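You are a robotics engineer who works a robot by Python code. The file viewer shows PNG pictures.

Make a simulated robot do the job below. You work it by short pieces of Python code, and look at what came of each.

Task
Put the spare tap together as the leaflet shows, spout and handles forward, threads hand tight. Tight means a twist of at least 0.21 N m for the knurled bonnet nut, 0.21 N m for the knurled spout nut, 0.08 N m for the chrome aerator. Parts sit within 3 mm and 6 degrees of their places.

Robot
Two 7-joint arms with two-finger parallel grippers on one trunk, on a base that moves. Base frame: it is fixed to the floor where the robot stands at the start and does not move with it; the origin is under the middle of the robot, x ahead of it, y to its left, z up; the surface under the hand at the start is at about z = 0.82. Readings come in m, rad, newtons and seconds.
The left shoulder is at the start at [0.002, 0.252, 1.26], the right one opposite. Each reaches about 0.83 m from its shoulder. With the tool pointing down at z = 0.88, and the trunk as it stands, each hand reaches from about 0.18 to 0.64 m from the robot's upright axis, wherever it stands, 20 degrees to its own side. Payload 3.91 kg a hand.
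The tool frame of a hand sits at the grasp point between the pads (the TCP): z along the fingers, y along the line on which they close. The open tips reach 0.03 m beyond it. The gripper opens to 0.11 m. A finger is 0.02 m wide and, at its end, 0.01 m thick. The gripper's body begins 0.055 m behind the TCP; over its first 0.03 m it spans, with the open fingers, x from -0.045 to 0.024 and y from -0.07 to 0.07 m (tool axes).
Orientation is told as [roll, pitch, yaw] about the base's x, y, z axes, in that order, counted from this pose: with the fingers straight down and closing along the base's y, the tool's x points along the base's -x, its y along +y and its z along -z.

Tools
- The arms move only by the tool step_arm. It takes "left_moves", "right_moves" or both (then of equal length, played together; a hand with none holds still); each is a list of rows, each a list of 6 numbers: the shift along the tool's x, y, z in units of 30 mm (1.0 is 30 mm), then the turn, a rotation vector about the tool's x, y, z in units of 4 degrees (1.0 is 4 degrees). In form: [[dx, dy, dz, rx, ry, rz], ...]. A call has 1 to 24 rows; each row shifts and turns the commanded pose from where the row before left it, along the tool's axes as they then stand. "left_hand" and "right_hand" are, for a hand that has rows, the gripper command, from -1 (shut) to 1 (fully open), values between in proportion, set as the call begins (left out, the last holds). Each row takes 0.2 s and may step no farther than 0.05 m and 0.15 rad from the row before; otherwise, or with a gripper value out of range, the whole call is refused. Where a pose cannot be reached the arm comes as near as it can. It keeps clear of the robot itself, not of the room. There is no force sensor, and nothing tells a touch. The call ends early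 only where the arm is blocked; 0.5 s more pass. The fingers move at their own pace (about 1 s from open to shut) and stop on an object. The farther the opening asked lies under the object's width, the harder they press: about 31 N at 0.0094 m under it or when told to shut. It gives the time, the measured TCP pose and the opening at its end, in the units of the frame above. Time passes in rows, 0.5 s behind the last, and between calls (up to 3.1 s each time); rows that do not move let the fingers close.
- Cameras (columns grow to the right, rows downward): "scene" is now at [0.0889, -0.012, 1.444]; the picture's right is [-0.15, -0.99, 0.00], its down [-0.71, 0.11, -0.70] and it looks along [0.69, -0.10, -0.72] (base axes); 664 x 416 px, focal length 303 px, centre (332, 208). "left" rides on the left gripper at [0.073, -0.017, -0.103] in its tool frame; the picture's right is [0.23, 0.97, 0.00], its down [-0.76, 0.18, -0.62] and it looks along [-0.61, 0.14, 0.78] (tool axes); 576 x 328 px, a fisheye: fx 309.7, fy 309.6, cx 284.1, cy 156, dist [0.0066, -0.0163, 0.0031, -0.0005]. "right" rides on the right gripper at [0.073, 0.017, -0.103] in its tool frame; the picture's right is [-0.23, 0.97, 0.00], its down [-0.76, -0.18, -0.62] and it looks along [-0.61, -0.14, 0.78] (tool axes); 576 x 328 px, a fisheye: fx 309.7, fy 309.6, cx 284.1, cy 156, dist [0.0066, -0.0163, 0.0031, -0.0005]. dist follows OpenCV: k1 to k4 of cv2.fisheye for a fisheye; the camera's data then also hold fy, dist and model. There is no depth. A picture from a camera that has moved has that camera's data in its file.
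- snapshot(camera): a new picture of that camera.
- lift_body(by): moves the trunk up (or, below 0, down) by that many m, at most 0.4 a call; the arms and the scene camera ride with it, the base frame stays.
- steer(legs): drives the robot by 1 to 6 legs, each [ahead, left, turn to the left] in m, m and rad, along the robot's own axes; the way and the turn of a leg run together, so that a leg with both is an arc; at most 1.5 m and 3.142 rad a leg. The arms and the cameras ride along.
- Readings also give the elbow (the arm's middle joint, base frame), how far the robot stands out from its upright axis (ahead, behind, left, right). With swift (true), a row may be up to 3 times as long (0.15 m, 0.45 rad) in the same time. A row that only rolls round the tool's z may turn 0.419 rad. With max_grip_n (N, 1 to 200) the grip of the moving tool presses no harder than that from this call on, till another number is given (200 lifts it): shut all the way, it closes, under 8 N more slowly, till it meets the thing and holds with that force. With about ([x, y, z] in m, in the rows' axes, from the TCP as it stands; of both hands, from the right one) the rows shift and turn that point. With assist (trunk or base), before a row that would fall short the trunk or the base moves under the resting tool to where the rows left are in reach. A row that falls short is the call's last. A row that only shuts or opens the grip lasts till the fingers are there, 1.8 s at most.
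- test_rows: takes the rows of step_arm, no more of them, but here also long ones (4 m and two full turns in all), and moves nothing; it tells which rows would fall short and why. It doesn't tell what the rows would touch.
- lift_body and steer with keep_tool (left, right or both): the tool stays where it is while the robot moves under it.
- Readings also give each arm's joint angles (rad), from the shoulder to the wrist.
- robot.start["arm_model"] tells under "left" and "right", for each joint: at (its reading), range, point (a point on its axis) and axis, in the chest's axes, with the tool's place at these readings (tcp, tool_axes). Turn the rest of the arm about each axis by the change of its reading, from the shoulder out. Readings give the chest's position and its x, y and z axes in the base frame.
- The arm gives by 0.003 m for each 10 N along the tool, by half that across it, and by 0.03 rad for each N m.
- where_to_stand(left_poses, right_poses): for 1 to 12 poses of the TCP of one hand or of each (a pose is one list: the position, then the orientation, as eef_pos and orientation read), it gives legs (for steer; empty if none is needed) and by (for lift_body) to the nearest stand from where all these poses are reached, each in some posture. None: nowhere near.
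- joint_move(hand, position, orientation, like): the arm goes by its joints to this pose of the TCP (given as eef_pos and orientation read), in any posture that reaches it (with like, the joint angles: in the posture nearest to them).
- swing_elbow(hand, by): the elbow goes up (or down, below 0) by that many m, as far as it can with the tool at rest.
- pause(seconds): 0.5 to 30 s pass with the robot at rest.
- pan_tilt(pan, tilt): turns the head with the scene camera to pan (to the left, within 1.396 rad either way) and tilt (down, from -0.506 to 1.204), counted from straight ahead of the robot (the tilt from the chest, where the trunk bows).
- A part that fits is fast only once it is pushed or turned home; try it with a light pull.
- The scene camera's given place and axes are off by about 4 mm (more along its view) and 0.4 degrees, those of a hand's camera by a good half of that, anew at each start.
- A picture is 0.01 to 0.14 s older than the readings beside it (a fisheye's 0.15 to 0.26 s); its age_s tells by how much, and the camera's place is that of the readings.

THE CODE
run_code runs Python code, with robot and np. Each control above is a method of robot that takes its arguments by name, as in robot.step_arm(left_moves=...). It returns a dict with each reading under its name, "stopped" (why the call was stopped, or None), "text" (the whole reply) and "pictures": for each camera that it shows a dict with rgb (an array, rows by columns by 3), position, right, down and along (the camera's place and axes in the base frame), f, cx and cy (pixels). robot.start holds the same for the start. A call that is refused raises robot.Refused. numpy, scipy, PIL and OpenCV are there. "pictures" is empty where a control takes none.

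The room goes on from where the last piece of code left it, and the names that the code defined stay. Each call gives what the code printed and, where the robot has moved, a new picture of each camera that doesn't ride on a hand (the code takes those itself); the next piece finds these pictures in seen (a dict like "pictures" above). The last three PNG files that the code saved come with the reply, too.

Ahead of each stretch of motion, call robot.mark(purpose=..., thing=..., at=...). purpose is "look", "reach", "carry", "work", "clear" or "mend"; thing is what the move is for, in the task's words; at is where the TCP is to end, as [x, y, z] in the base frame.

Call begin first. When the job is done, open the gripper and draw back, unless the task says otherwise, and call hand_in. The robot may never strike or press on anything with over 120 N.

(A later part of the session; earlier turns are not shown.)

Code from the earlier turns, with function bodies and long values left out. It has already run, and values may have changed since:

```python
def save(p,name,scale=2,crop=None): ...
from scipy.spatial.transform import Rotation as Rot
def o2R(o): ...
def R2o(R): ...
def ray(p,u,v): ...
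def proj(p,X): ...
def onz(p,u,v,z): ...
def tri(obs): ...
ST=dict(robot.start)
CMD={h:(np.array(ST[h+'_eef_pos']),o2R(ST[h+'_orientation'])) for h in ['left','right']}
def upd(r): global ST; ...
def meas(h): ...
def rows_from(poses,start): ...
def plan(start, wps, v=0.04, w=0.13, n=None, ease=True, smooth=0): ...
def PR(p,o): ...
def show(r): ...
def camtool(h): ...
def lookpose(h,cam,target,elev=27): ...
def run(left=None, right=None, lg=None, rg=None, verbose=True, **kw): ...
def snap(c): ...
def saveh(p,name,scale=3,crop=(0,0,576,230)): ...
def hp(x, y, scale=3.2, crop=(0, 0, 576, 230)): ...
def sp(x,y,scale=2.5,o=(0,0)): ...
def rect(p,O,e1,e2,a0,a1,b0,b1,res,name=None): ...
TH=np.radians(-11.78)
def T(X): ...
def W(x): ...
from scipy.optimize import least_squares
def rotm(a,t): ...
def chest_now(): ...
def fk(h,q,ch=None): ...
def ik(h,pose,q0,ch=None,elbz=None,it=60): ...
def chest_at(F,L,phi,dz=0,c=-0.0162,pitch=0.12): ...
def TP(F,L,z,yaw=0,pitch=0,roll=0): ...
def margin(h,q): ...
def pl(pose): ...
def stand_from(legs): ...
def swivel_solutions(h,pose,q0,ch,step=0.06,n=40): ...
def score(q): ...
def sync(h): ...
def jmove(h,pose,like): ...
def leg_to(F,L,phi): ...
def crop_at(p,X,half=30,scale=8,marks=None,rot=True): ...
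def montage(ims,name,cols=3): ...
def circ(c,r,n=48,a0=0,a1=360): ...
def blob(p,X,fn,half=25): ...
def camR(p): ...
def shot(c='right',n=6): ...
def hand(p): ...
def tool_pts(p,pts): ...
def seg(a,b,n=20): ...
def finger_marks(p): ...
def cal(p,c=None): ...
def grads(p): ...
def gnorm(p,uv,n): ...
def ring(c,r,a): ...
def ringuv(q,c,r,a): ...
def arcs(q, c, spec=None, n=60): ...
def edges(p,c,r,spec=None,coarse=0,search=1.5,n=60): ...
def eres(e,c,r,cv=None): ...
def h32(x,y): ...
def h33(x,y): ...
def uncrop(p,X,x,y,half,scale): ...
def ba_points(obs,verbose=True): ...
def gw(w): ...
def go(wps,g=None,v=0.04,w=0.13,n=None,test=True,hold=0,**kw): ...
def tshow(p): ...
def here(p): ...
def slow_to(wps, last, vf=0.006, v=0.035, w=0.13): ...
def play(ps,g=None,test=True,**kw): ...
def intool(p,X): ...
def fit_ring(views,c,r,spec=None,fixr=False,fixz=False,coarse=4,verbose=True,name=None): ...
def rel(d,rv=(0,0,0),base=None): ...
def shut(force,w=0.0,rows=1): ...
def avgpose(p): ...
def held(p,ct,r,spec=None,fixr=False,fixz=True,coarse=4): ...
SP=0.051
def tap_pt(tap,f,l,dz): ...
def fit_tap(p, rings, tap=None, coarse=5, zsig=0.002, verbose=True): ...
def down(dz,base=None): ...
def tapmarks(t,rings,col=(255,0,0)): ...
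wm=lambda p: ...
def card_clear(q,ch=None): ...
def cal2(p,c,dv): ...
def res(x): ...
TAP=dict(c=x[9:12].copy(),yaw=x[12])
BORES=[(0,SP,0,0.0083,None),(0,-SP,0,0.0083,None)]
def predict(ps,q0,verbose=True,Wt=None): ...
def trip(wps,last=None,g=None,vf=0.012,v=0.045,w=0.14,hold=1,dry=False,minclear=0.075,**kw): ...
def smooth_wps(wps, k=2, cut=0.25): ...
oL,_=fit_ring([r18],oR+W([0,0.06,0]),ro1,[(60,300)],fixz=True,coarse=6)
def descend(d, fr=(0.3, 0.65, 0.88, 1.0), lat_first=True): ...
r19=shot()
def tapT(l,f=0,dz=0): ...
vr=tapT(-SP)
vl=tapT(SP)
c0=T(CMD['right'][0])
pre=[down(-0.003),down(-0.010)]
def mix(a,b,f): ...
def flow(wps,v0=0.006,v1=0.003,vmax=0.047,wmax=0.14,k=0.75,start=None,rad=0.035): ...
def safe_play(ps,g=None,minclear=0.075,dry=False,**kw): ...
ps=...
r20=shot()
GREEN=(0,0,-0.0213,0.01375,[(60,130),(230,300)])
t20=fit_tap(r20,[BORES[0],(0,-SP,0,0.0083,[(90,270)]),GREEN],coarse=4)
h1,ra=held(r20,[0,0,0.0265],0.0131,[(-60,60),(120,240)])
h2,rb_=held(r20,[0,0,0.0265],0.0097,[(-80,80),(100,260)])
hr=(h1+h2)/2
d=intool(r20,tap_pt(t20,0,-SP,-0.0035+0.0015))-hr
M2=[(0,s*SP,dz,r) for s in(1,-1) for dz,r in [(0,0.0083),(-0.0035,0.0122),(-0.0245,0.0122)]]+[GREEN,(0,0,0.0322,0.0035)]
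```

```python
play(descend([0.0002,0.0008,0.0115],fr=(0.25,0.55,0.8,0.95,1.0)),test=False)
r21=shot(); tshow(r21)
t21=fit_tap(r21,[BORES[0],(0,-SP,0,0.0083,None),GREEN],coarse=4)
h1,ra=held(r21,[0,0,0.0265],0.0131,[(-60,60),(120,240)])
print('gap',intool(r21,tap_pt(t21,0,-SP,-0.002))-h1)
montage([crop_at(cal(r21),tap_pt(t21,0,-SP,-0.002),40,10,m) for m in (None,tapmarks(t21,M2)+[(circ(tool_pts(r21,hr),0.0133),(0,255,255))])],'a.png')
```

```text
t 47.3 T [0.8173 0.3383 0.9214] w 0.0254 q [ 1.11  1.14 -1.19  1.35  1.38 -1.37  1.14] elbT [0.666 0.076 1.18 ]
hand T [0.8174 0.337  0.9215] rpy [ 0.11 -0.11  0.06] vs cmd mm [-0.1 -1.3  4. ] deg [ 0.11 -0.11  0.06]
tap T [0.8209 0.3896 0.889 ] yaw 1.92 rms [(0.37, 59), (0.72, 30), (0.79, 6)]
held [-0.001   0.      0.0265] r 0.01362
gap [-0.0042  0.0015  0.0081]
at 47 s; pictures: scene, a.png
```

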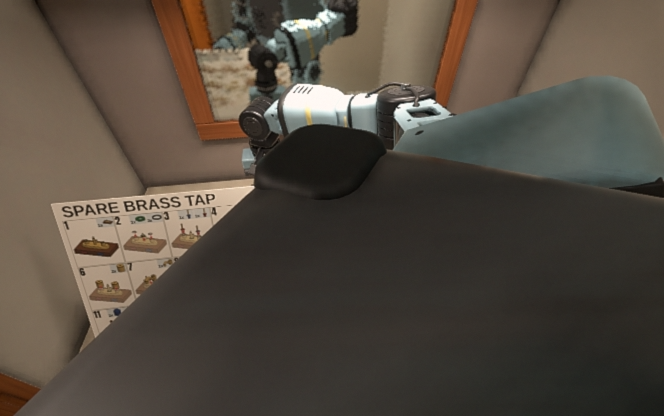

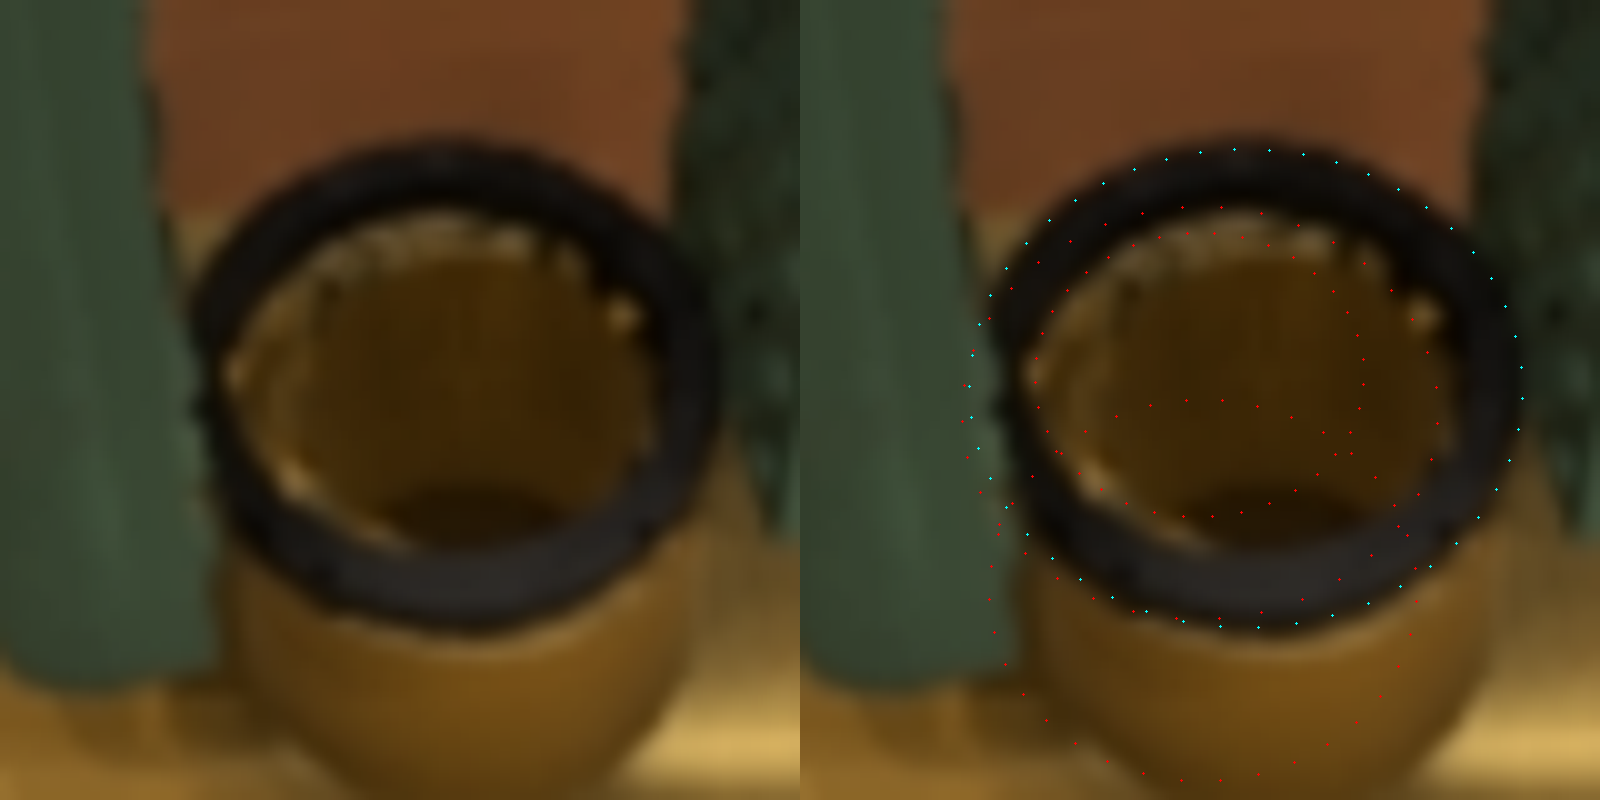

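```python
def fit_tap(p,rings,tap=None,coarse=0.003,zsig=0.002,verbose=True):
    tap=dict(tap or TAP); c0=tap['c'].copy(); y0=tap['yaw']; q=cal(p)
    if coarse:
        A=[arcs(q,tap_pt(tap,*g[:3]),g[4],40) for g in rings]; N=[ringuv(q,tap_pt(tap,*g[:3]),g[3],a)[1] for g,a in zip(rings,A)]
        X=np.concatenate([ring(tap_pt(tap,*g[:3]),g[3],a) for g,a in zip(rings,A)]); N=np.concatenate(N)
        gr=np.arange(-coarse,coarse+1e-6,0.0003); S=np.stack(np.meshgrid(gr,gr,np.arange(-0.002,0.0021,0.0005)),-1).reshape(-1,3)
        sc=np.sqrt(np.minimum(gnorm(p,proj(q,X[None]+S[:,None]),N[None]),25)).mean(1); tap['c']=tap['c']+S[sc.argmax()]
    for it in range(3):
        E=[edges(p,tap_pt(tap,*g[:3]),g[3],g[4],0,search=1.5) for g in rings]
        def res(x):
            t=dict(c=x[:3],yaw=x[3])
            return np.r_[np.concatenate([eres(e,tap_pt(t,*g[:3]),g[3]) for e,g in zip(E,rings)]),(x[2]-c0[2])/zsig,(x[3]-y0)/0.003]
        so=least_squares(res,np.r_[tap['c'],tap['yaw']],x_scale=0.001,loss='soft_l1',f_scale=0.3); tap=dict(c=so.x[:3],yaw=so.x[3])
    if verbose: print('tap T',T(tap['c']),'yaw',round(np.degrees(tap['yaw']),2),'rms',[(round(float(np.sqrt(np.mean(eres(e,tap_pt(tap,*g[:3]),g[3])**2))),2),len(e['a'])) for e,g in zip(E,rings)])
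    return tap
FOOT=lambda s:(0,s*SP,-0.0245,0.0122,[(-65,65)])
GREENB=(0,0,-0.0245,0.01375,[(-60,60)])
for p in (r20,r21):
    t21=fit_tap(p,[BORES[0],FOOT(1),FOOT(-1),GREEN,GREENB])
    print('gap',intool(p,tap_pt(t21,0,-SP,-0.002))-hr)
montage([crop_at(cal(r21),tap_pt(t21,0,l,dz),40,8,tapmarks(t21,M2)+[(circ(tool_pts(r21,hr),0.0133),(0,255,255))]) for l,dz in ((SP,-0.008),(0,-0.01),(-SP,-0.008))],'a.png')
```

```text
tap T [0.8165 0.3883 0.8919] yaw 0.55 rms [(0.3, 60), (0.51, 16), (0.22, 20), (0.52, 19), (0.27, 21)]
gap [0.0005 0.001  0.0123]
tap T [0.8172 0.3868 0.8934] yaw 0.52 rms [(0.3, 59), (0.32, 15), (0.28, 20), (0.74, 18), (0.34, 21)]
gap [ 0.0006 -0.0014  0.0036]
at 47 s; pictures: a.png
```

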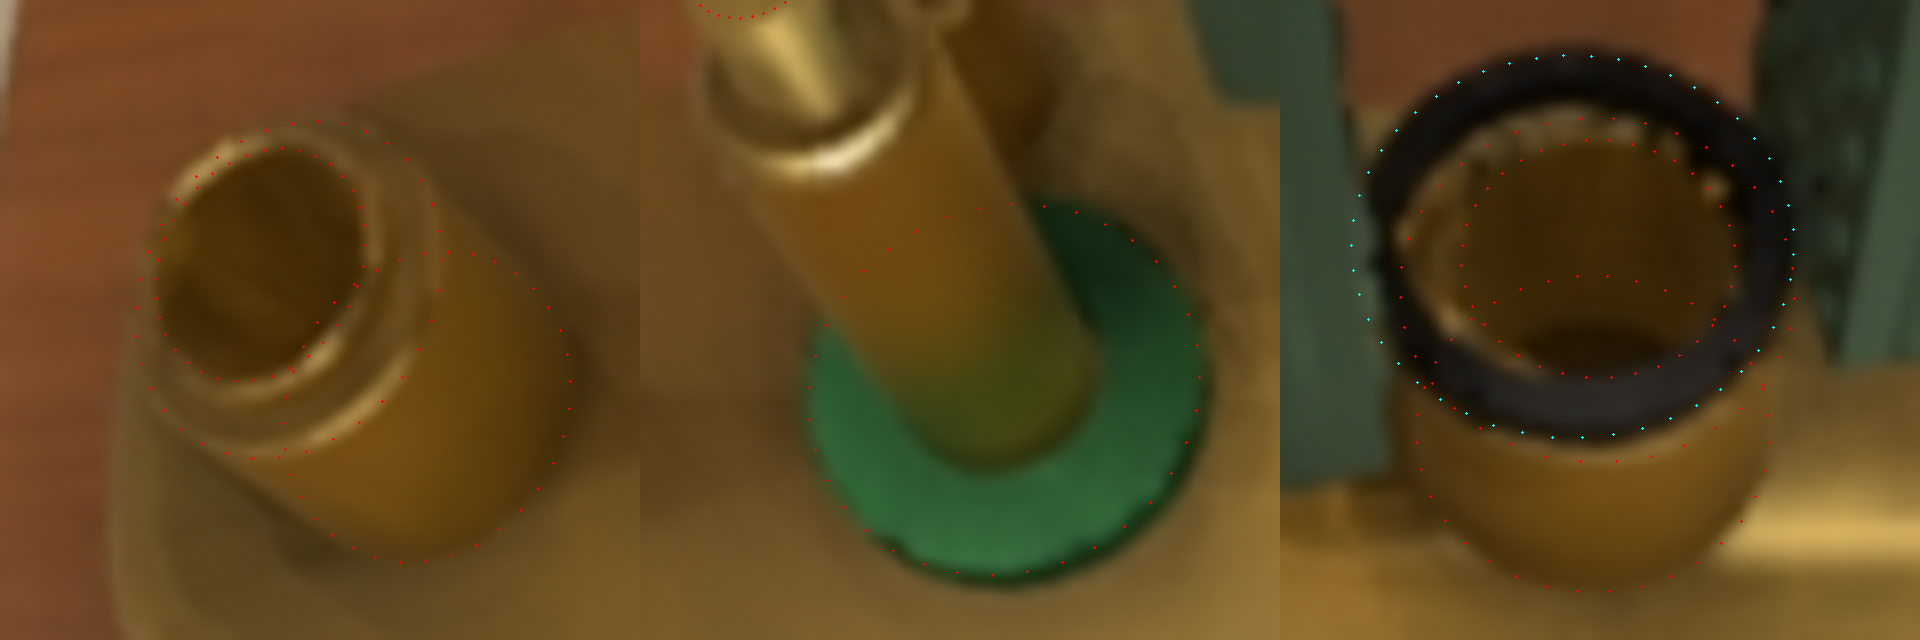

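```python
robot.mark(purpose='mend',thing='O-ring',at=[float(x) for x in W([vr[0],vr[1],0.918])])
play([rel([0.0003,-0.0007,-0.004]),rel([0.0006,-0.0014,-0.004]),rel([0.0006,-0.0014,-0.002]),rel([0.0006,-0.0014,0.0]),rel([0.0006,-0.0014,0.0003])],test=False)
r22=shot(); tshow(r22)
t22=fit_tap(r22,[BORES[0],FOOT(1),FOOT(-1),GREEN,GREENB])
print('gap',intool(r22,tap_pt(t22,0,-SP,-0.002))-hr)
montage([crop_at(cal(r22),tap_pt(t22,0,-SP,-0.002),40,10,m) for m in (None,tapmarks(t22,M2)+[(circ(tool_pts(r22,hr),0.0133),(0,255,255))])],'a.png')
```

```text
t 48.4 T [0.8171 0.3357 0.9225] w 0.0254 q [ 1.1   1.15 -1.19  1.36  1.38 -1.36  1.14] elbT [0.663 0.075 1.179]
hand T [0.8172 0.3359 0.9231] rpy [ 0.28 -0.33  0.04] vs cmd mm [ 0.3 -0.9  5.9] deg [ 0.28 -0.33  0.04]
tap T [0.8174 0.3883 0.8951] yaw 0.48 rms [(0.26, 58), (0.43, 15), (0.26, 20), (0.64, 16), (0.24, 21)]
gap [0.0005 0.001  0.0035]
at 48 s; pictures: scene, a.png
```

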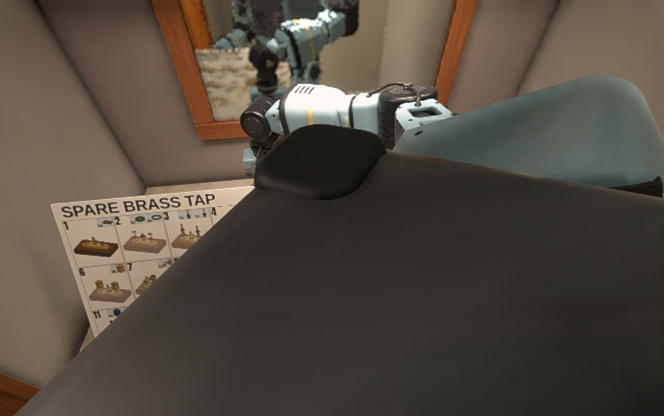

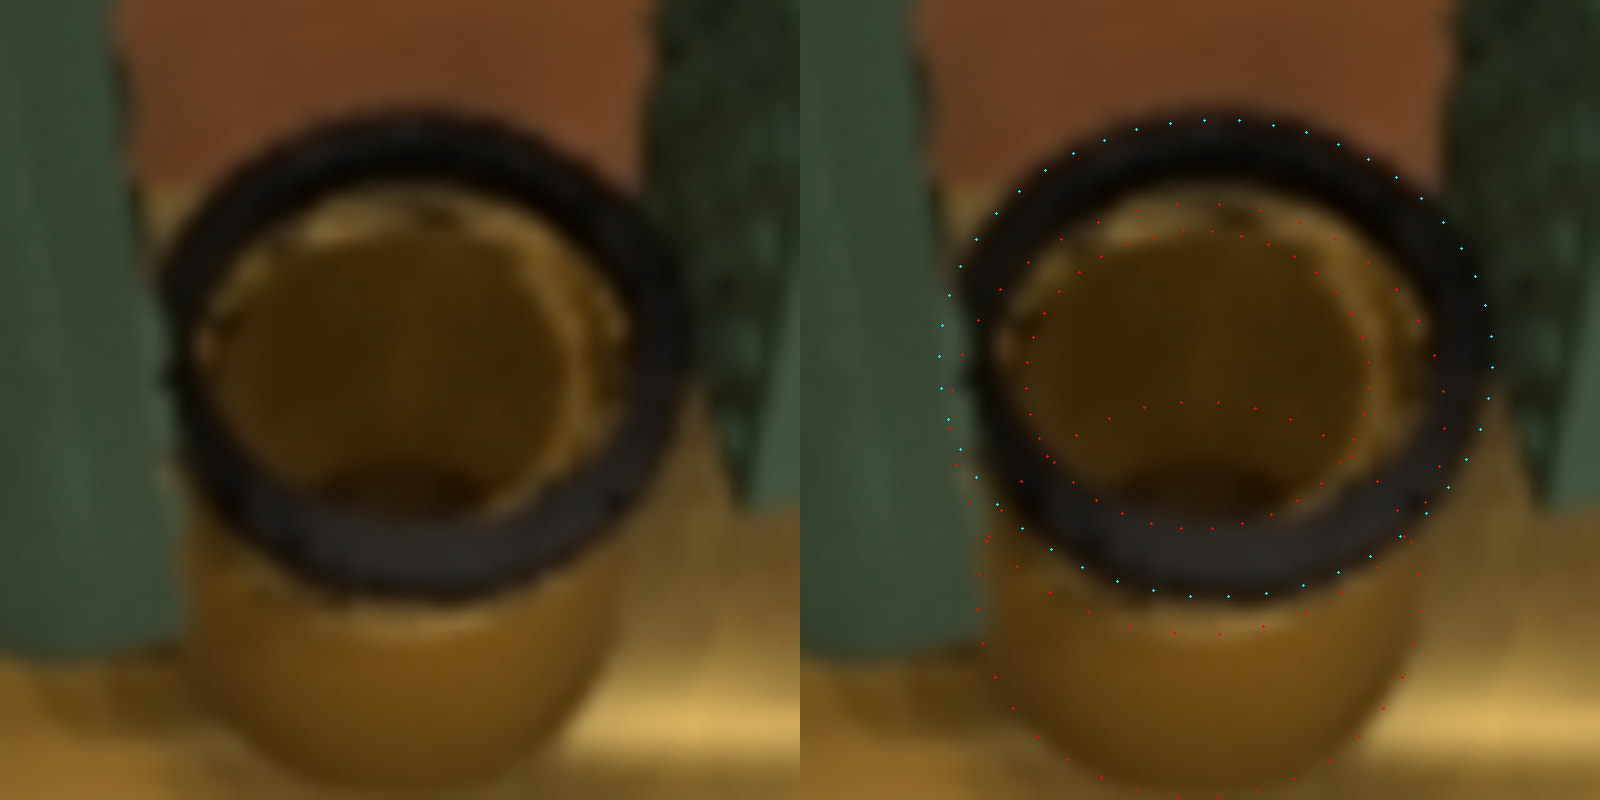

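```python
play([rel([0,0,-0.0034]),rel([0.0003,0.0004,-0.0034]),rel([0.0006,0.0008,-0.0032]),rel([0.0006,0.0009,-0.002]),rel([0.0006,0.0009,-0.001]),rel([0.0006,0.0009,-0.001])],test=False)
r23=shot(); tshow(r23)
t23=fit_tap(r23,[BORES[0],FOOT(1),FOOT(-1),GREEN,GREENB])
print('gap',intool(r23,tap_pt(t23,0,-SP,-0.002))-hr)
montage([crop_at(cal(r23),tap_pt(t23,0,-SP,-0.002),40,10,m) for m in (None,tapmarks(t23,M2)+[(circ(tool_pts(r23,hr),0.0133),(0,255,255))])],'a.png')
```

```text
t 49.7 T [0.8158 0.3362 0.9223] w 0.0253 q [ 1.1   1.15 -1.19  1.36  1.38 -1.36  1.15] elbT [0.665 0.074 1.181]
hand T [0.8157 0.3362 0.921 ] rpy [-0.02 -0.23  0.03] vs cmd mm [-0.7 -1.5  2.8] deg [-0.02 -0.23  0.03]
tap T [0.817  0.3872 0.8933] yaw 0.6 rms [(0.36, 58), (0.39, 16), (0.22, 20), (0.7, 17), (0.24, 21)]
gap [-0.0009 -0.0002  0.0032]
at 50 s; pictures: scene, a.png
```

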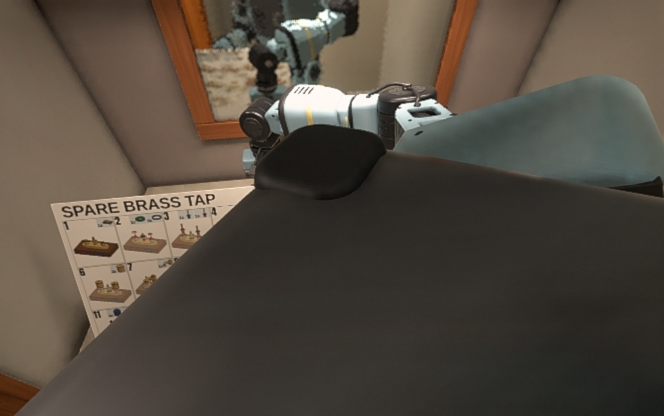

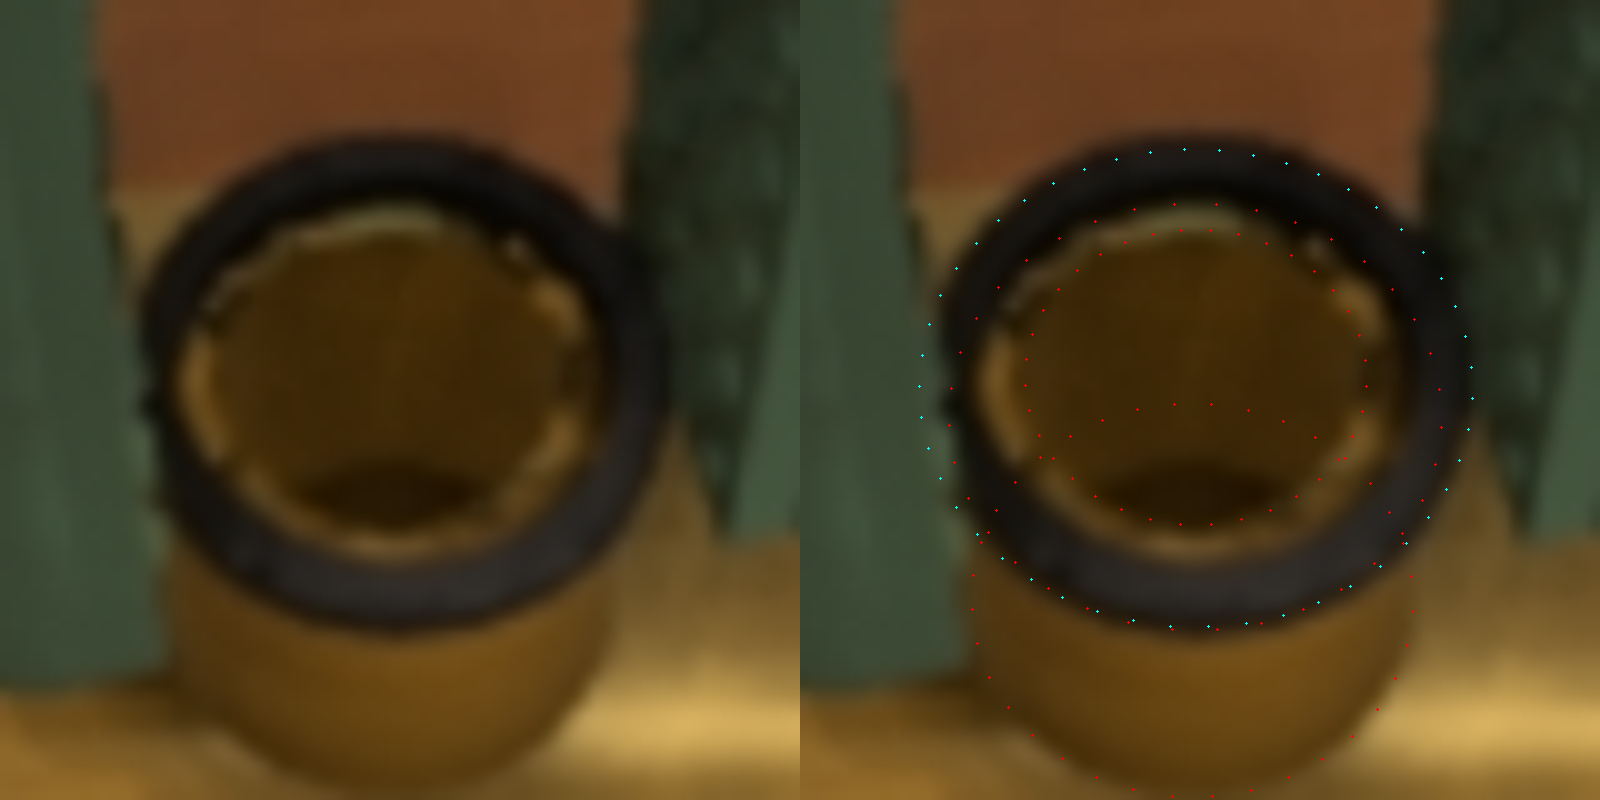

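```python
robot.mark(purpose='clear',thing='O-ring',at=[float(x) for x in W([vr[0],vr[1],0.96])])
play([rel([-0.0004,0,-0.0015]),rel([-0.0005,0,-0.002])],test=False)
play([CMD['right']]*3,g=0.036,test=False)
r24=shot(); tshow(r24)
t24=fit_tap(r24,[BORES[0],BORES[1],FOOT(1),FOOT(-1),GREEN,GREENB])
print('gap',intool(r24,tap_pt(t24,0,-SP,-0.002))-hr)
montage([crop_at(cal(r24),tap_pt(t24,0,-SP,-0.002),40,10,m) for m in (None,tapmarks(t24,M2)+[(circ(tap_pt(t24,0,-SP,-0.002),0.0133),(0,255,255))])],'a.png')
```

```text
t 50.5 T [0.8174 0.3371 0.9235] w 0.0254 q [ 1.11  1.15 -1.19  1.36  1.38 -1.37  1.14] elbT [0.665 0.074 1.181]
t 51.5 T [0.8173 0.3371 0.9236] w 0.0363 q [ 1.11  1.15 -1.19  1.36  1.38 -1.37  1.14] elbT [0.665 0.074 1.181]
hand T [0.8157 0.3367 0.9229] rpy [ 0.05 -0.14  0.  ] vs cmd mm [-1.1 -1.1  2.7] deg [ 0.05 -0.14  0.  ]
tap T [0.8162 0.3873 0.8944] yaw 0.42 rms [(0.31, 55), (0.61, 43), (0.46, 16), (0.19, 20), (0.5, 15), (0.28, 21)]
gap [ 0.0002 -0.0006  0.004 ]
at 52 s; pictures: scene, a.png
```

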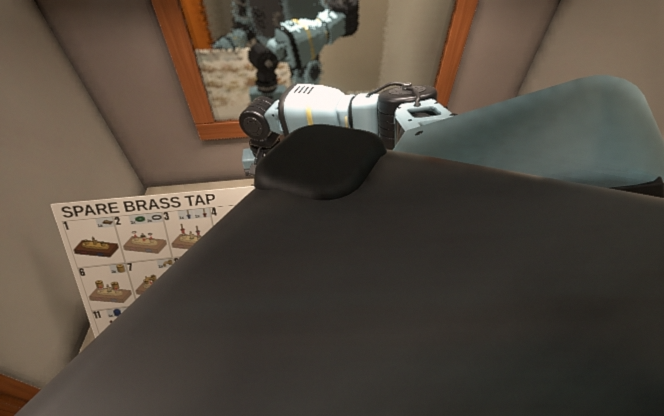

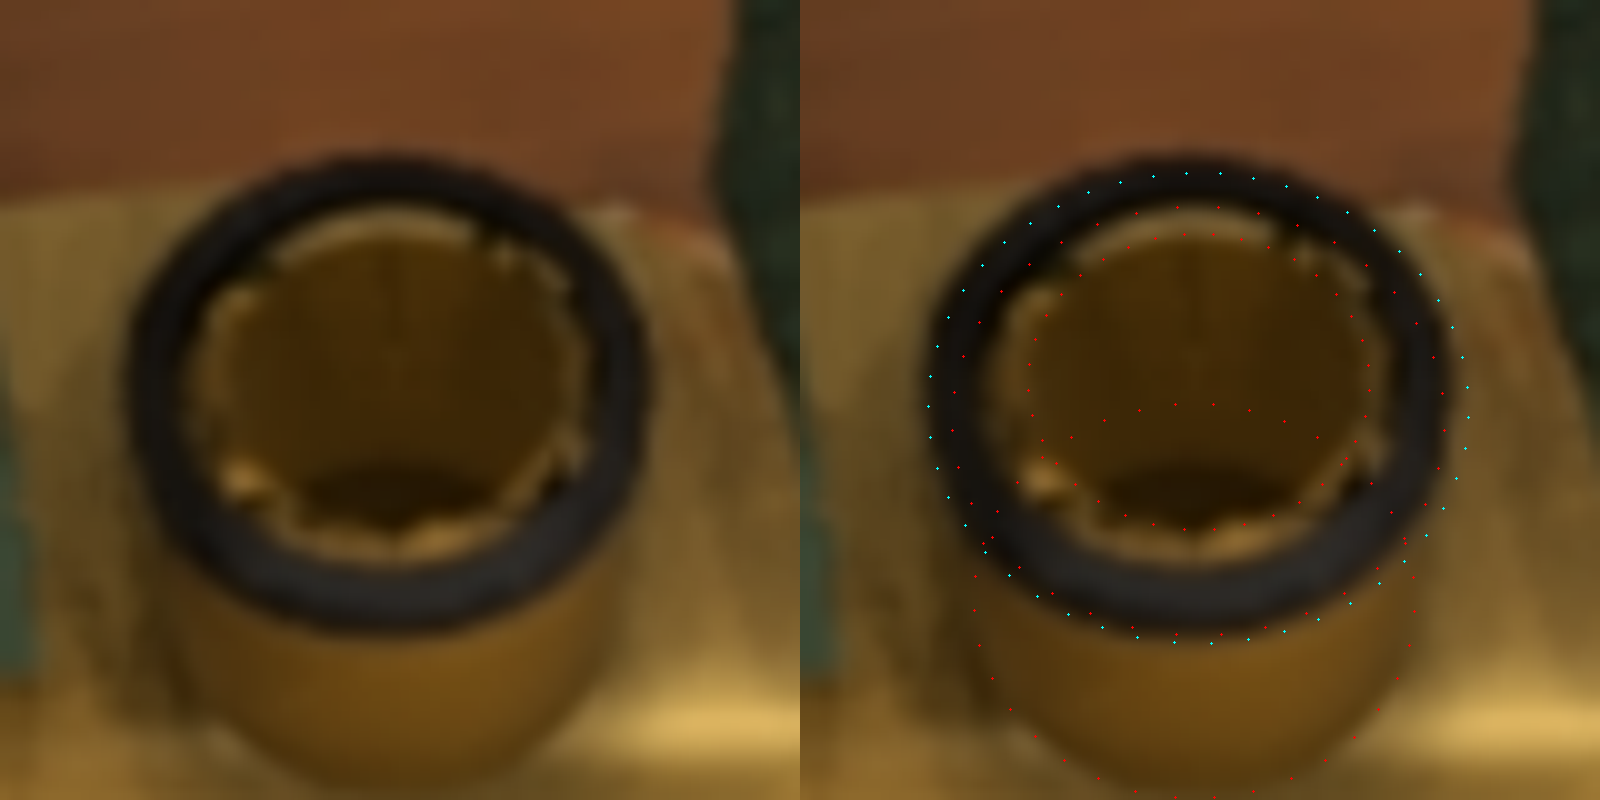

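```python
oL2,_=fit_ring([r19],oL,0.0131,[(60,300)],fixz=True,coarse=4); print(T(oL),T(oL2))
c0=T(CMD['right'][0])
def out_of_tap(z=0.965,yaw=0):
    c0=T(CMD['right'][0]); y=np.degrees(R2o(CMD['right'][1])[2]-TH)
    return [TP(c0[0],c0[1],z,yaw=y),TP(0.79,0.18,z,yaw=yaw)]
ps=flow(out_of_tap(0.955)+[TP(0.63,0.0,0.95),TP(0.535,-0.005,0.905),TP(0.528,0.04,0.880),TP(0.528,0.1005,0.875)],v0=0.008,v1=0.004)
print(np.round([T(p[0]) for p in ps],3)); safe_play(ps,dry=True)
print(robot.test_rows(right_moves=rows_from(ps+[down(0.014,ps[-1])],CMD['right']))['text'])
```

```text
ring T [0.529  0.1015 0.8352] r 0.01328 rms [(0.23, 41)]
[0.5276 0.1009 0.8352] [0.529  0.1015 0.8352]
[[ 0.817  0.338  0.929]
 [ 0.815  0.328  0.946]
 [ 0.808  0.287  0.954]
 [ 0.8    0.242  0.955]
 [ 0.787  0.198  0.955]
 [ 0.765  0.158  0.954]
 [ 0.737  0.122  0.953]
 [ 0.707  0.087  0.952]
 [ 0.676  0.054  0.951]
 [ 0.643  0.023  0.947]
 [ 0.604  0.002  0.936]
 [ 0.563 -0.001  0.917]
 [ 0.531  0.018  0.892]
 [ 0.528  0.061  0.879]
 [ 0.528  0.086  0.876]
 [ 0.528  0.096  0.875]
 [ 0.528  0.1    0.875]]
end q [ 1.22  1.87 -2.16  2.47  0.7  -0.88  1.85] elb [ 0.571 -0.118  1.278] min clear 0.125 at row 0 max j2 2.21 min margin [1.75 0.36 0.4  0.04 1.3  0.6  1.15] err 0.0
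rows 17
every row is in reach
at 52 s; pictures: scene
```

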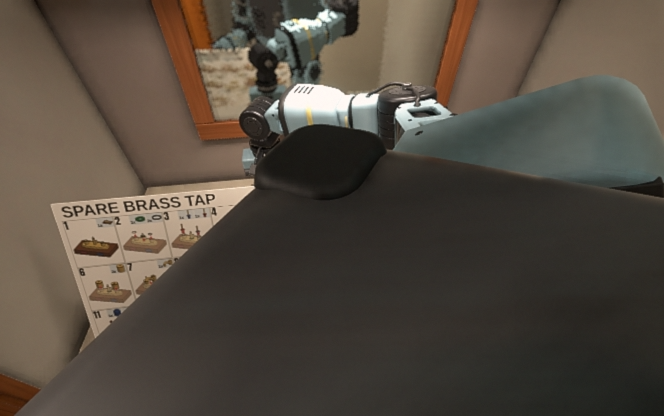

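```python
robot.mark(purpose='reach',thing='O-ring',at=[float(x) for x in W([0.528,0.101,0.862])])
safe_play(ps+[ps[-1]],g=0.038)
r25=shot(); tshow(r25); saveh(r25,'a.png',3.2)
o1,rr=fit_ring([r25],oL2,0.0131,[(60,300)],fixz=True,coarse=6); print(intool(r25,o1))
o2,rr=fit_ring([r25],oL2,0.0131,[(60,300)],fixr=True,coarse=6); print(intool(r25,o2))
```

```text
end q [ 1.22  1.87 -2.16  2.47  0.7  -0.88  1.85] elb [ 0.571 -0.118  1.278] min clear 0.125 at row 0 max j2 2.21 min margin [1.75 0.36 0.4  0.04 1.3  0.6  1.15] err 0.0
rows 18
t 55.2 T [0.5282 0.1009 0.8769] w 0.0385 q [ 1.25  1.88 -2.18  2.48  0.71 -0.89  1.83] elbT [ 0.564 -0.122  1.279]
hand T [0.5282 0.1006 0.876 ] rpy [ 0.09 -0.17  0.14] vs cmd mm [0.2 0.1 1. ] deg [ 0.09 -0.17  0.14]
ring T [0.5303 0.1049 0.8352] r 0.01303 rms [(0.26, 41)]
[-0.002   0.0042  0.0408]
ring T [0.5307 0.1048 0.8344] r 0.0131 rms [(0.26, 41)]
[-0.0024  0.0041  0.0416]
at 55 s; pictures: scene, a.png
```

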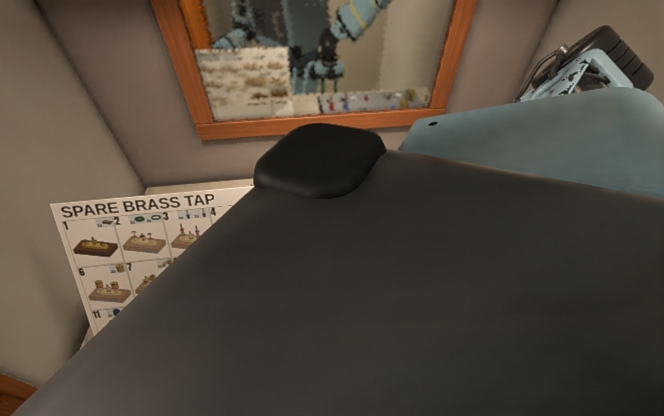

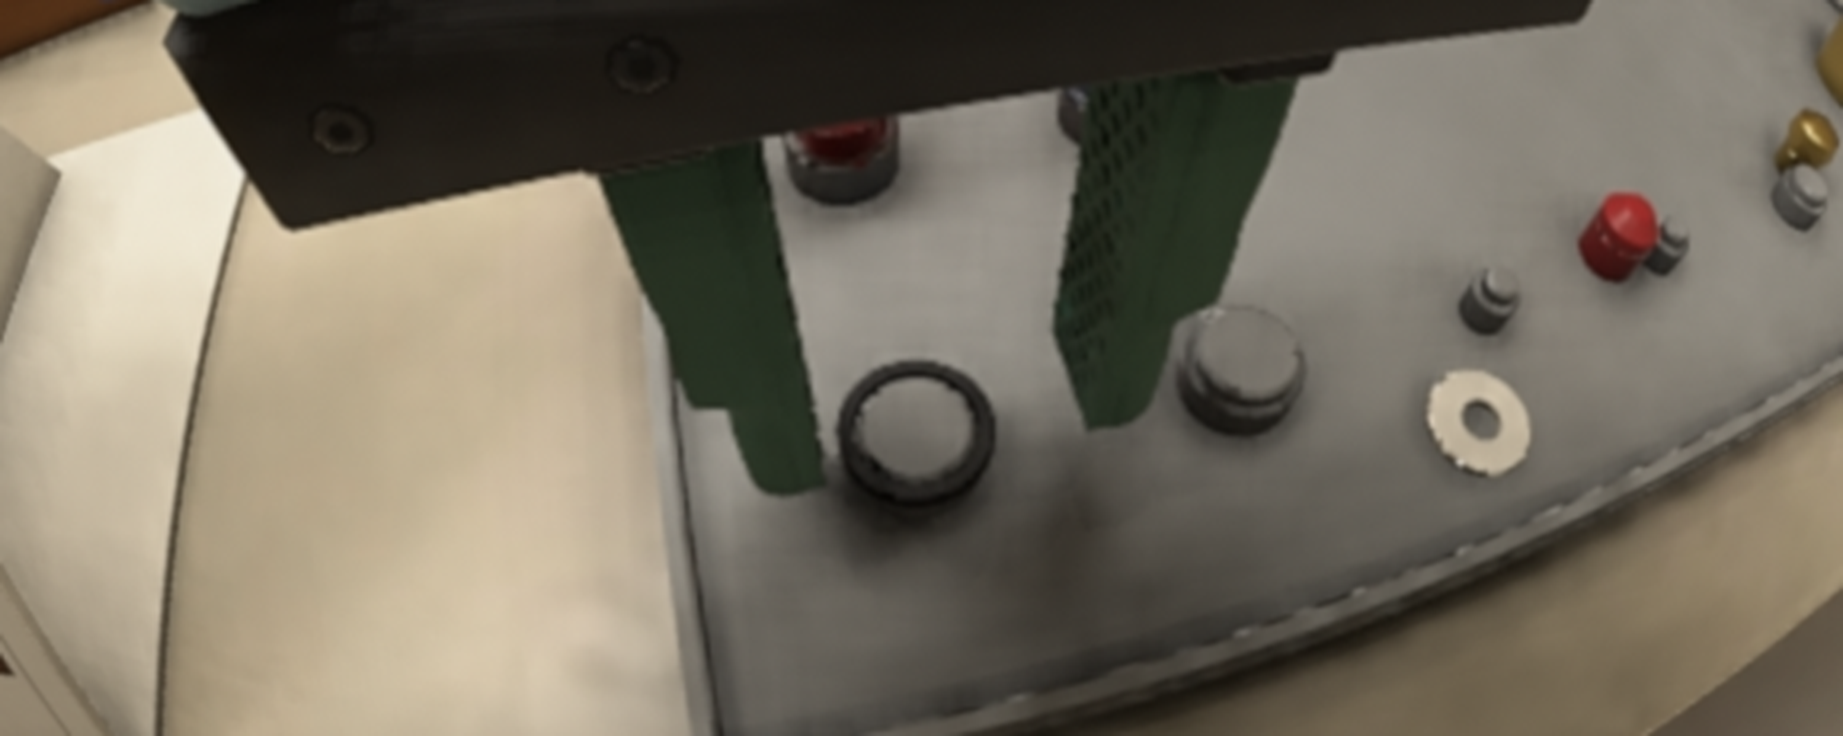

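```python
for i in range(3):
    p=shot(n=1); o1,rr=fit_ring([p],oL2,0.0131,[(60,300)],fixz=True,coarse=9); print(ST['t'],p['age_s'],intool(p,o1))
```

```text
ring T [0.5303 0.1049 0.8352] r 0.01303 rms [(0.27, 41)]
55.2 0.217 [-0.002   0.0042  0.0408]
ring T [0.5303 0.1049 0.8352] r 0.01303 rms [(0.27, 41)]
55.2 0.217 [-0.002   0.0042  0.0408]
ring T [0.5303 0.1049 0.8352] r 0.01303 rms [(0.26, 41)]
55.2 0.217 [-0.002   0.0042  0.0408]
at 55 s; pictures: none, as the robot has not moved
```

```python
def still(n=6):
    upd(robot.pause(seconds=0.5)); return shot(n=n)
r25=still(); tshow(r25); o1,rr=fit_ring([r25],oL2,0.0131,[(60,300)],fixz=True,coarse=9); print(ST['t'],intool(r25,o1))
```

```text
hand T [0.5282 0.1003 0.8761] rpy [ 0.13 -0.19  0.16] vs cmd mm [ 0.2 -0.2  1.1] deg [ 0.13 -0.19  0.16]
ring T [0.5297 0.1017 0.8352] r 0.01314 rms [(0.27, 41)]
55.7 [-0.0014  0.0013  0.0409]
at 56 s; pictures: scene
```

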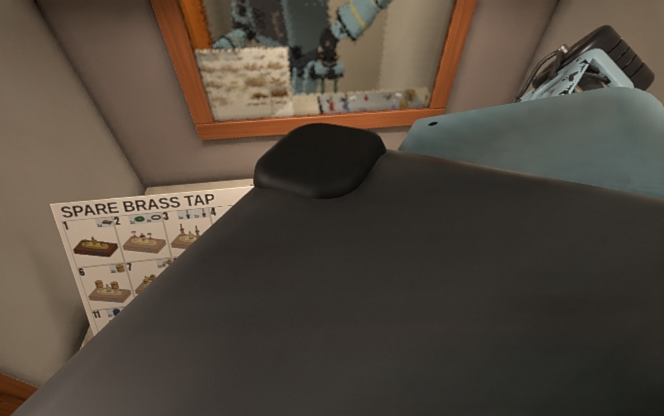

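```python
d=intool(r25,o1)-[-0.0005,0,0.0272]
play(descend(d,fr=(0.4,0.8,1.0)),test=False)
shut(8)
robot.mark(purpose='carry',thing='O-ring',at=[float(x) for x in W([vl[0],vl[1],0.92])])
c0=T(CMD['right'][0])
ps=flow([TP(c0[0],c0[1],0.877),TP(0.529,0.04,0.884),TP(0.54,-0.005,0.912),TP(0.63,0.0,0.955),TP(0.79,0.18,0.97),TP(vl[0],vl[1]-0.01,0.972),TP(vl[0],vl[1],0.95),TP(vl[0],vl[1],0.928)],v0=0.003,rad=0.02)
print(np.round([T(p[0]) for p in ps],3)); safe_play(ps,dry=True); print(ST['right_width'])
```

```text
t 56.7 T [0.5303 0.1005 0.8637] w 0.0385 q [ 1.2   1.82 -2.18  2.44  0.66 -0.85  1.89] elbT [ 0.581 -0.111  1.272]
t 58.2 T [0.5304 0.1005 0.8638] w 0.0256 q [ 1.2   1.82 -2.18  2.44  0.66 -0.85  1.89] elbT [ 0.581 -0.111  1.272]
[[ 0.529  0.102  0.865]
 [ 0.529  0.099  0.872]
 [ 0.529  0.081  0.879]
 [ 0.531  0.041  0.888]
 [ 0.544  0.005  0.909]
 [ 0.582 -0.003  0.932]
 [ 0.624  0.005  0.95 ]
 [ 0.659  0.034  0.957]
 [ 0.69   0.067  0.961]
 [ 0.721  0.102  0.963]
 [ 0.751  0.136  0.966]
 [ 0.779  0.173  0.969]
 [ 0.793  0.216  0.97 ]
 [ 0.799  0.262  0.971]
 [ 0.804  0.307  0.971]
 [ 0.808  0.353  0.971]
 [ 0.813  0.399  0.971]
 [ 0.817  0.436  0.958]
 [ 0.817  0.439  0.939]
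 [ 0.817  0.439  0.931]
 [ 0.817  0.439  0.928]]
end q [ 1.18  0.83 -1.08  1.05  1.23 -1.49  1.12] elb [0.657 0.178 1.153] min clear 0.079 at row 20 max j2 2.23 min margin [1.75 0.34 0.4  0.05 1.27 0.44 1.12] err 0.0
rows 21
0.0256
at 58 s; pictures: scene
```

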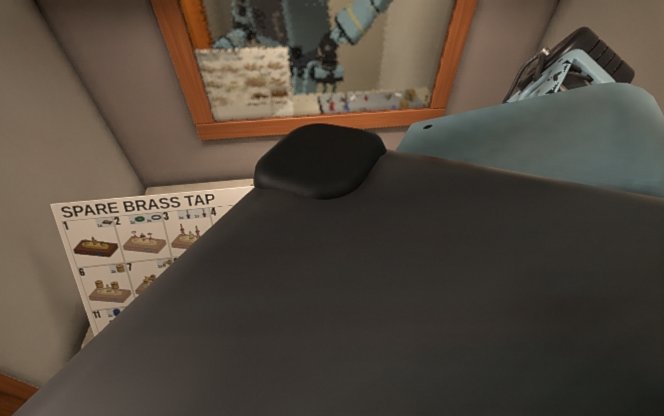

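```python
safe_play(ps)
print(card_clear(ST['right_joint angles']))
r26=still(); tshow(r26); saveh(r26,'a.png',3.2)
t26=fit_tap(r26,[(0,SP,0,0.0083,[(100,260)]),BORES[1],FOOT(1),FOOT(-1),GREEN,GREENB])
h1,ra=held(r26,[0,0,0.0272],0.0131,[(-60,60),(120,240)]); h2,rb_=held(r26,[0,0,0.0272],0.0097,[(-80,80),(100,260)]); hr=(h1+h2)/2
print('gap',intool(r26,tap_pt(t26,0,SP,-0.0015))-hr)
montage([crop_at(cal(r26),tap_pt(t26,0,l,dz),40,8,tapmarks(t26,M2)+[(circ(tool_pts(r26,hr),ra),(0,255,255)),(circ(tap_pt(t26,0,-SP,-0.0015),0.013),(0,255,255))]) for l,dz in ((SP,-0.002),(0,-0.01),(-SP,-0.008))],'b.png')
```

```text
end q [ 1.18  0.83 -1.08  1.05  1.23 -1.49  1.12] elb [0.657 0.178 1.153] min clear 0.079 at row 20 max j2 2.23 min margin [1.75 0.34 0.4  0.05 1.27 0.44 1.12] err 0.0
rows 21
t 62.7 T [0.8163 0.4399 0.9316] w 0.0256 q [ 1.15  0.82 -1.02  1.06  1.19 -1.52  1.11] elbT [0.653 0.179 1.15 ]
(np.float64(0.075), np.float64(0.24), np.float64(0.108))
hand T [0.8157 0.4407 0.9294] rpy [ 0.14 -0.19  0.15] vs cmd mm [-0.9  1.3  1.4] deg [ 0.14 -0.19  0.15]
tap T [0.8169 0.3886 0.8939] yaw 0.7 rms [(0.44, 25), (0.41, 38), (0.37, 20), (0.45, 17), (0.65, 19), (0.34, 21)]
held [-0.0004 -0.0002  0.0272] r 0.01298
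held [ 0.0004 -0.      0.0272] r 0.00964
gap [-0.0005 -0.0011  0.0098]
at 63 s; pictures: scene, a.png, b.png
```

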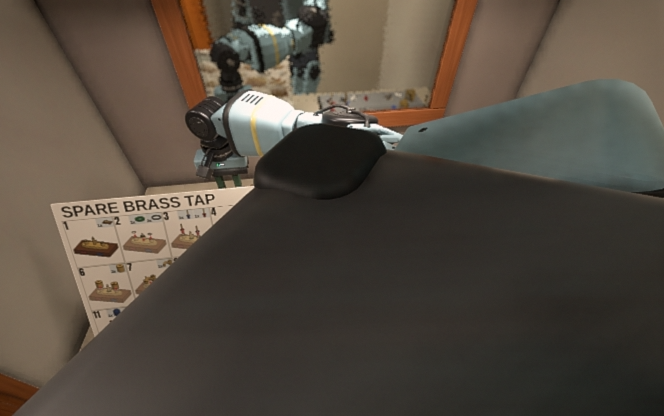

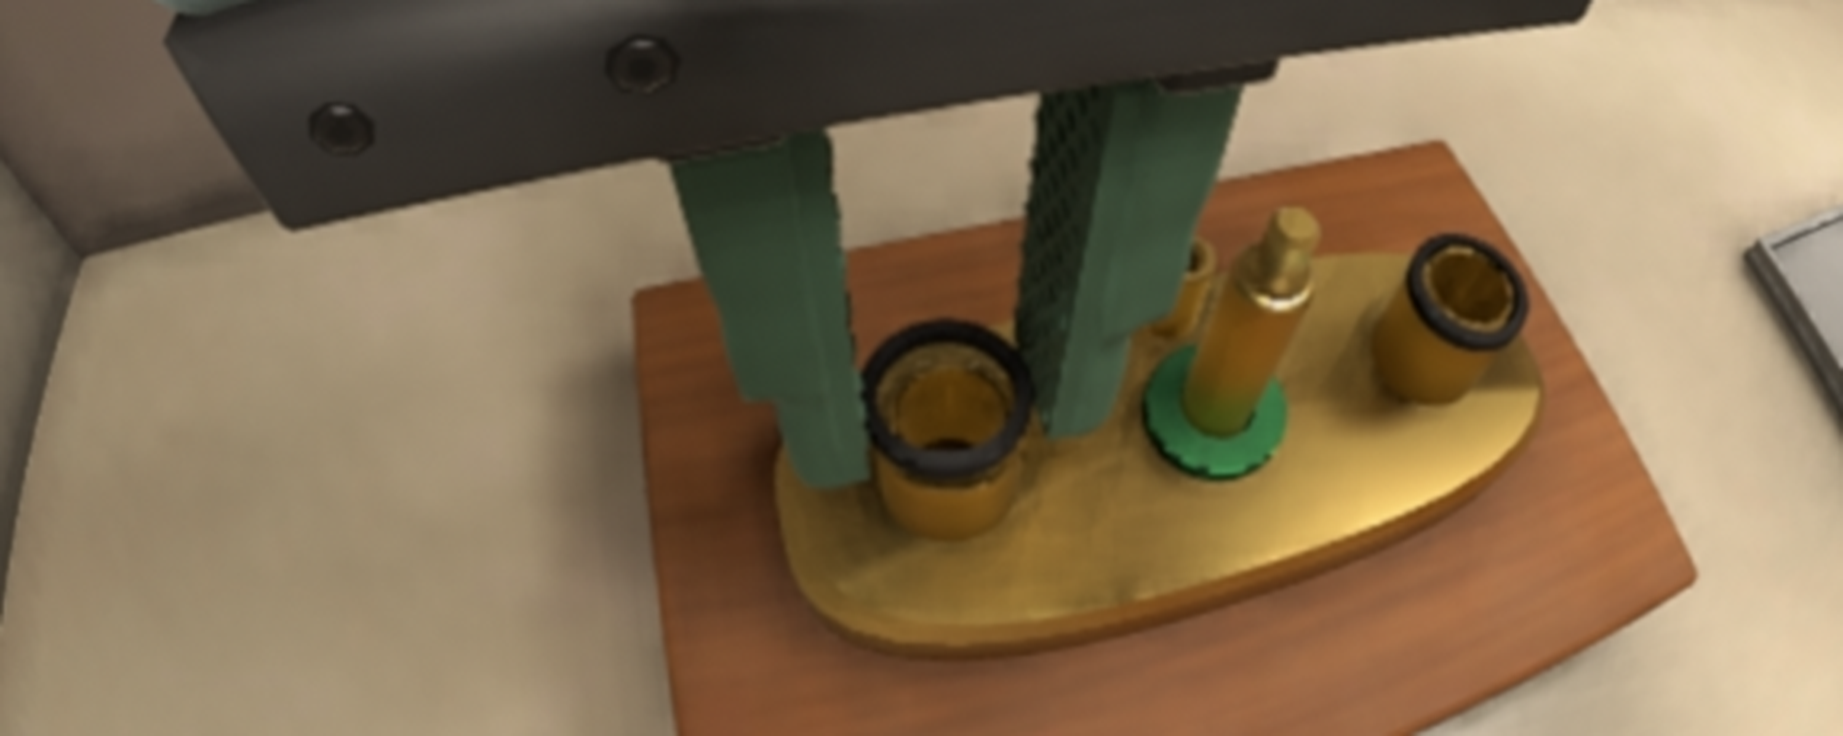

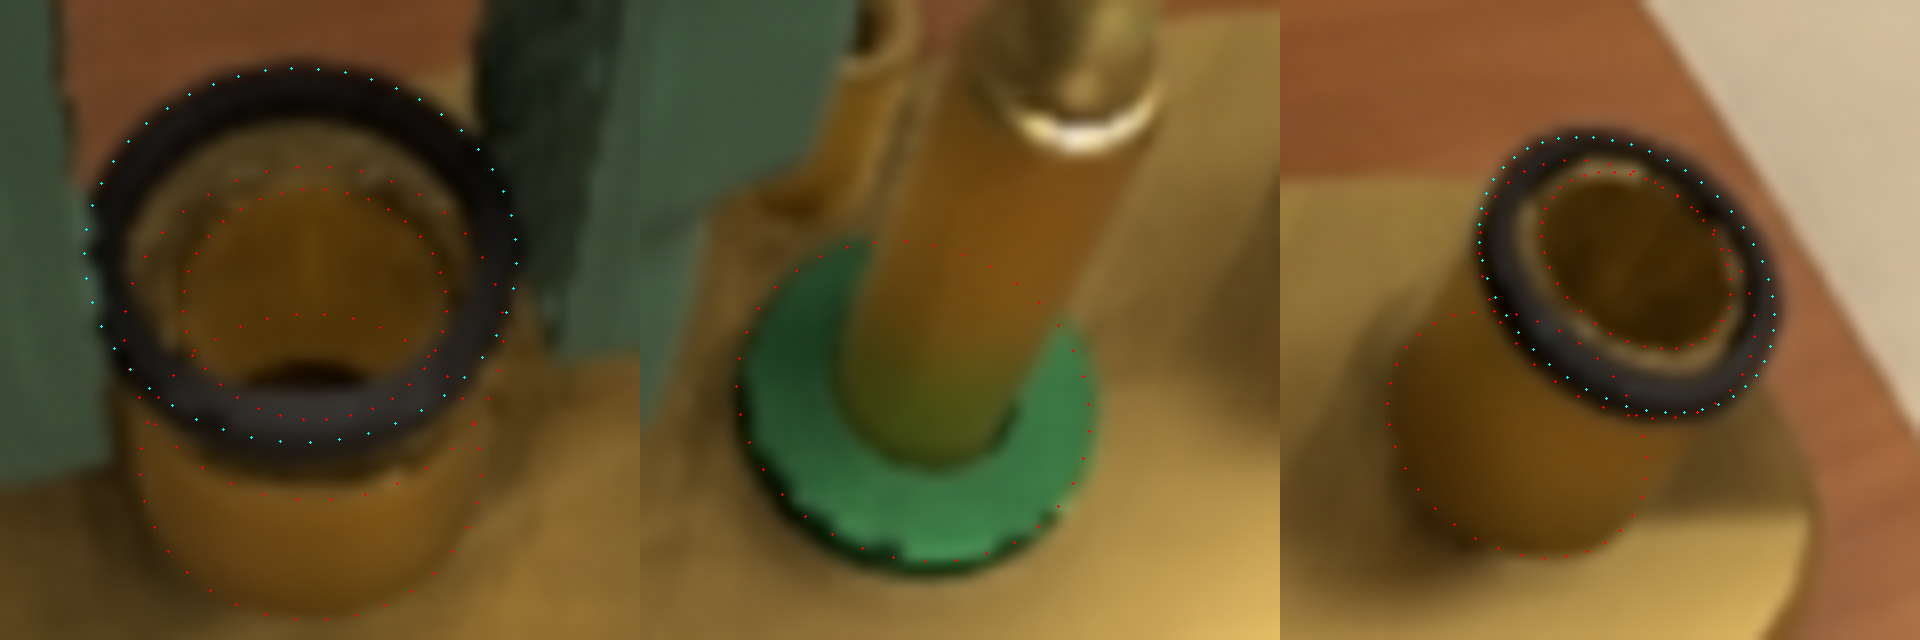

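```python
hr=np.array([0.0003,0,0.0272]); d=intool(r26,tap_pt(t26,0,SP,-0.0015))-hr; print(d)
play(descend(d,fr=(0.2,0.45,0.7,0.9,1.0)),test=False)
r27=still(); tshow(r27)
t27=fit_tap(r27,[(0,SP,0,0.0083,[(100,260)]),BORES[1],FOOT(1),FOOT(-1),GREEN,GREENB])
print('gap',intool(r27,tap_pt(t27,0,SP,-0.0015))-hr)
montage([crop_at(cal(r27),tap_pt(t27,0,SP,-0.002),40,10,m) for m in (None,tapmarks(t27,M2)+[(circ(tap_pt(t27,0,SP,-0.0015),0.0133),(0,255,255))])],'a.png')
```

```text
[-0.0008 -0.0012  0.0098]
t 64.5 T [0.8175 0.439  0.9212] w 0.0255 q [ 1.16  0.82 -1.06  1.05  1.21 -1.48  1.11] elbT [0.658 0.178 1.151]
hand T [0.8167 0.4393 0.9207] rpy [ 0.09 -0.01  0.03] vs cmd mm [-0.7  1.   2.5] deg [ 0.09 -0.01  0.03]
tap T [0.8164 0.3883 0.8952] yaw 0.65 rms [(0.52, 13), (0.76, 52), (0.21, 20), (0.65, 19), (0.54, 20), (0.21, 21)]
gap [ 0.0005  0.     -0.0002]
at 65 s; pictures: scene, a.png
```

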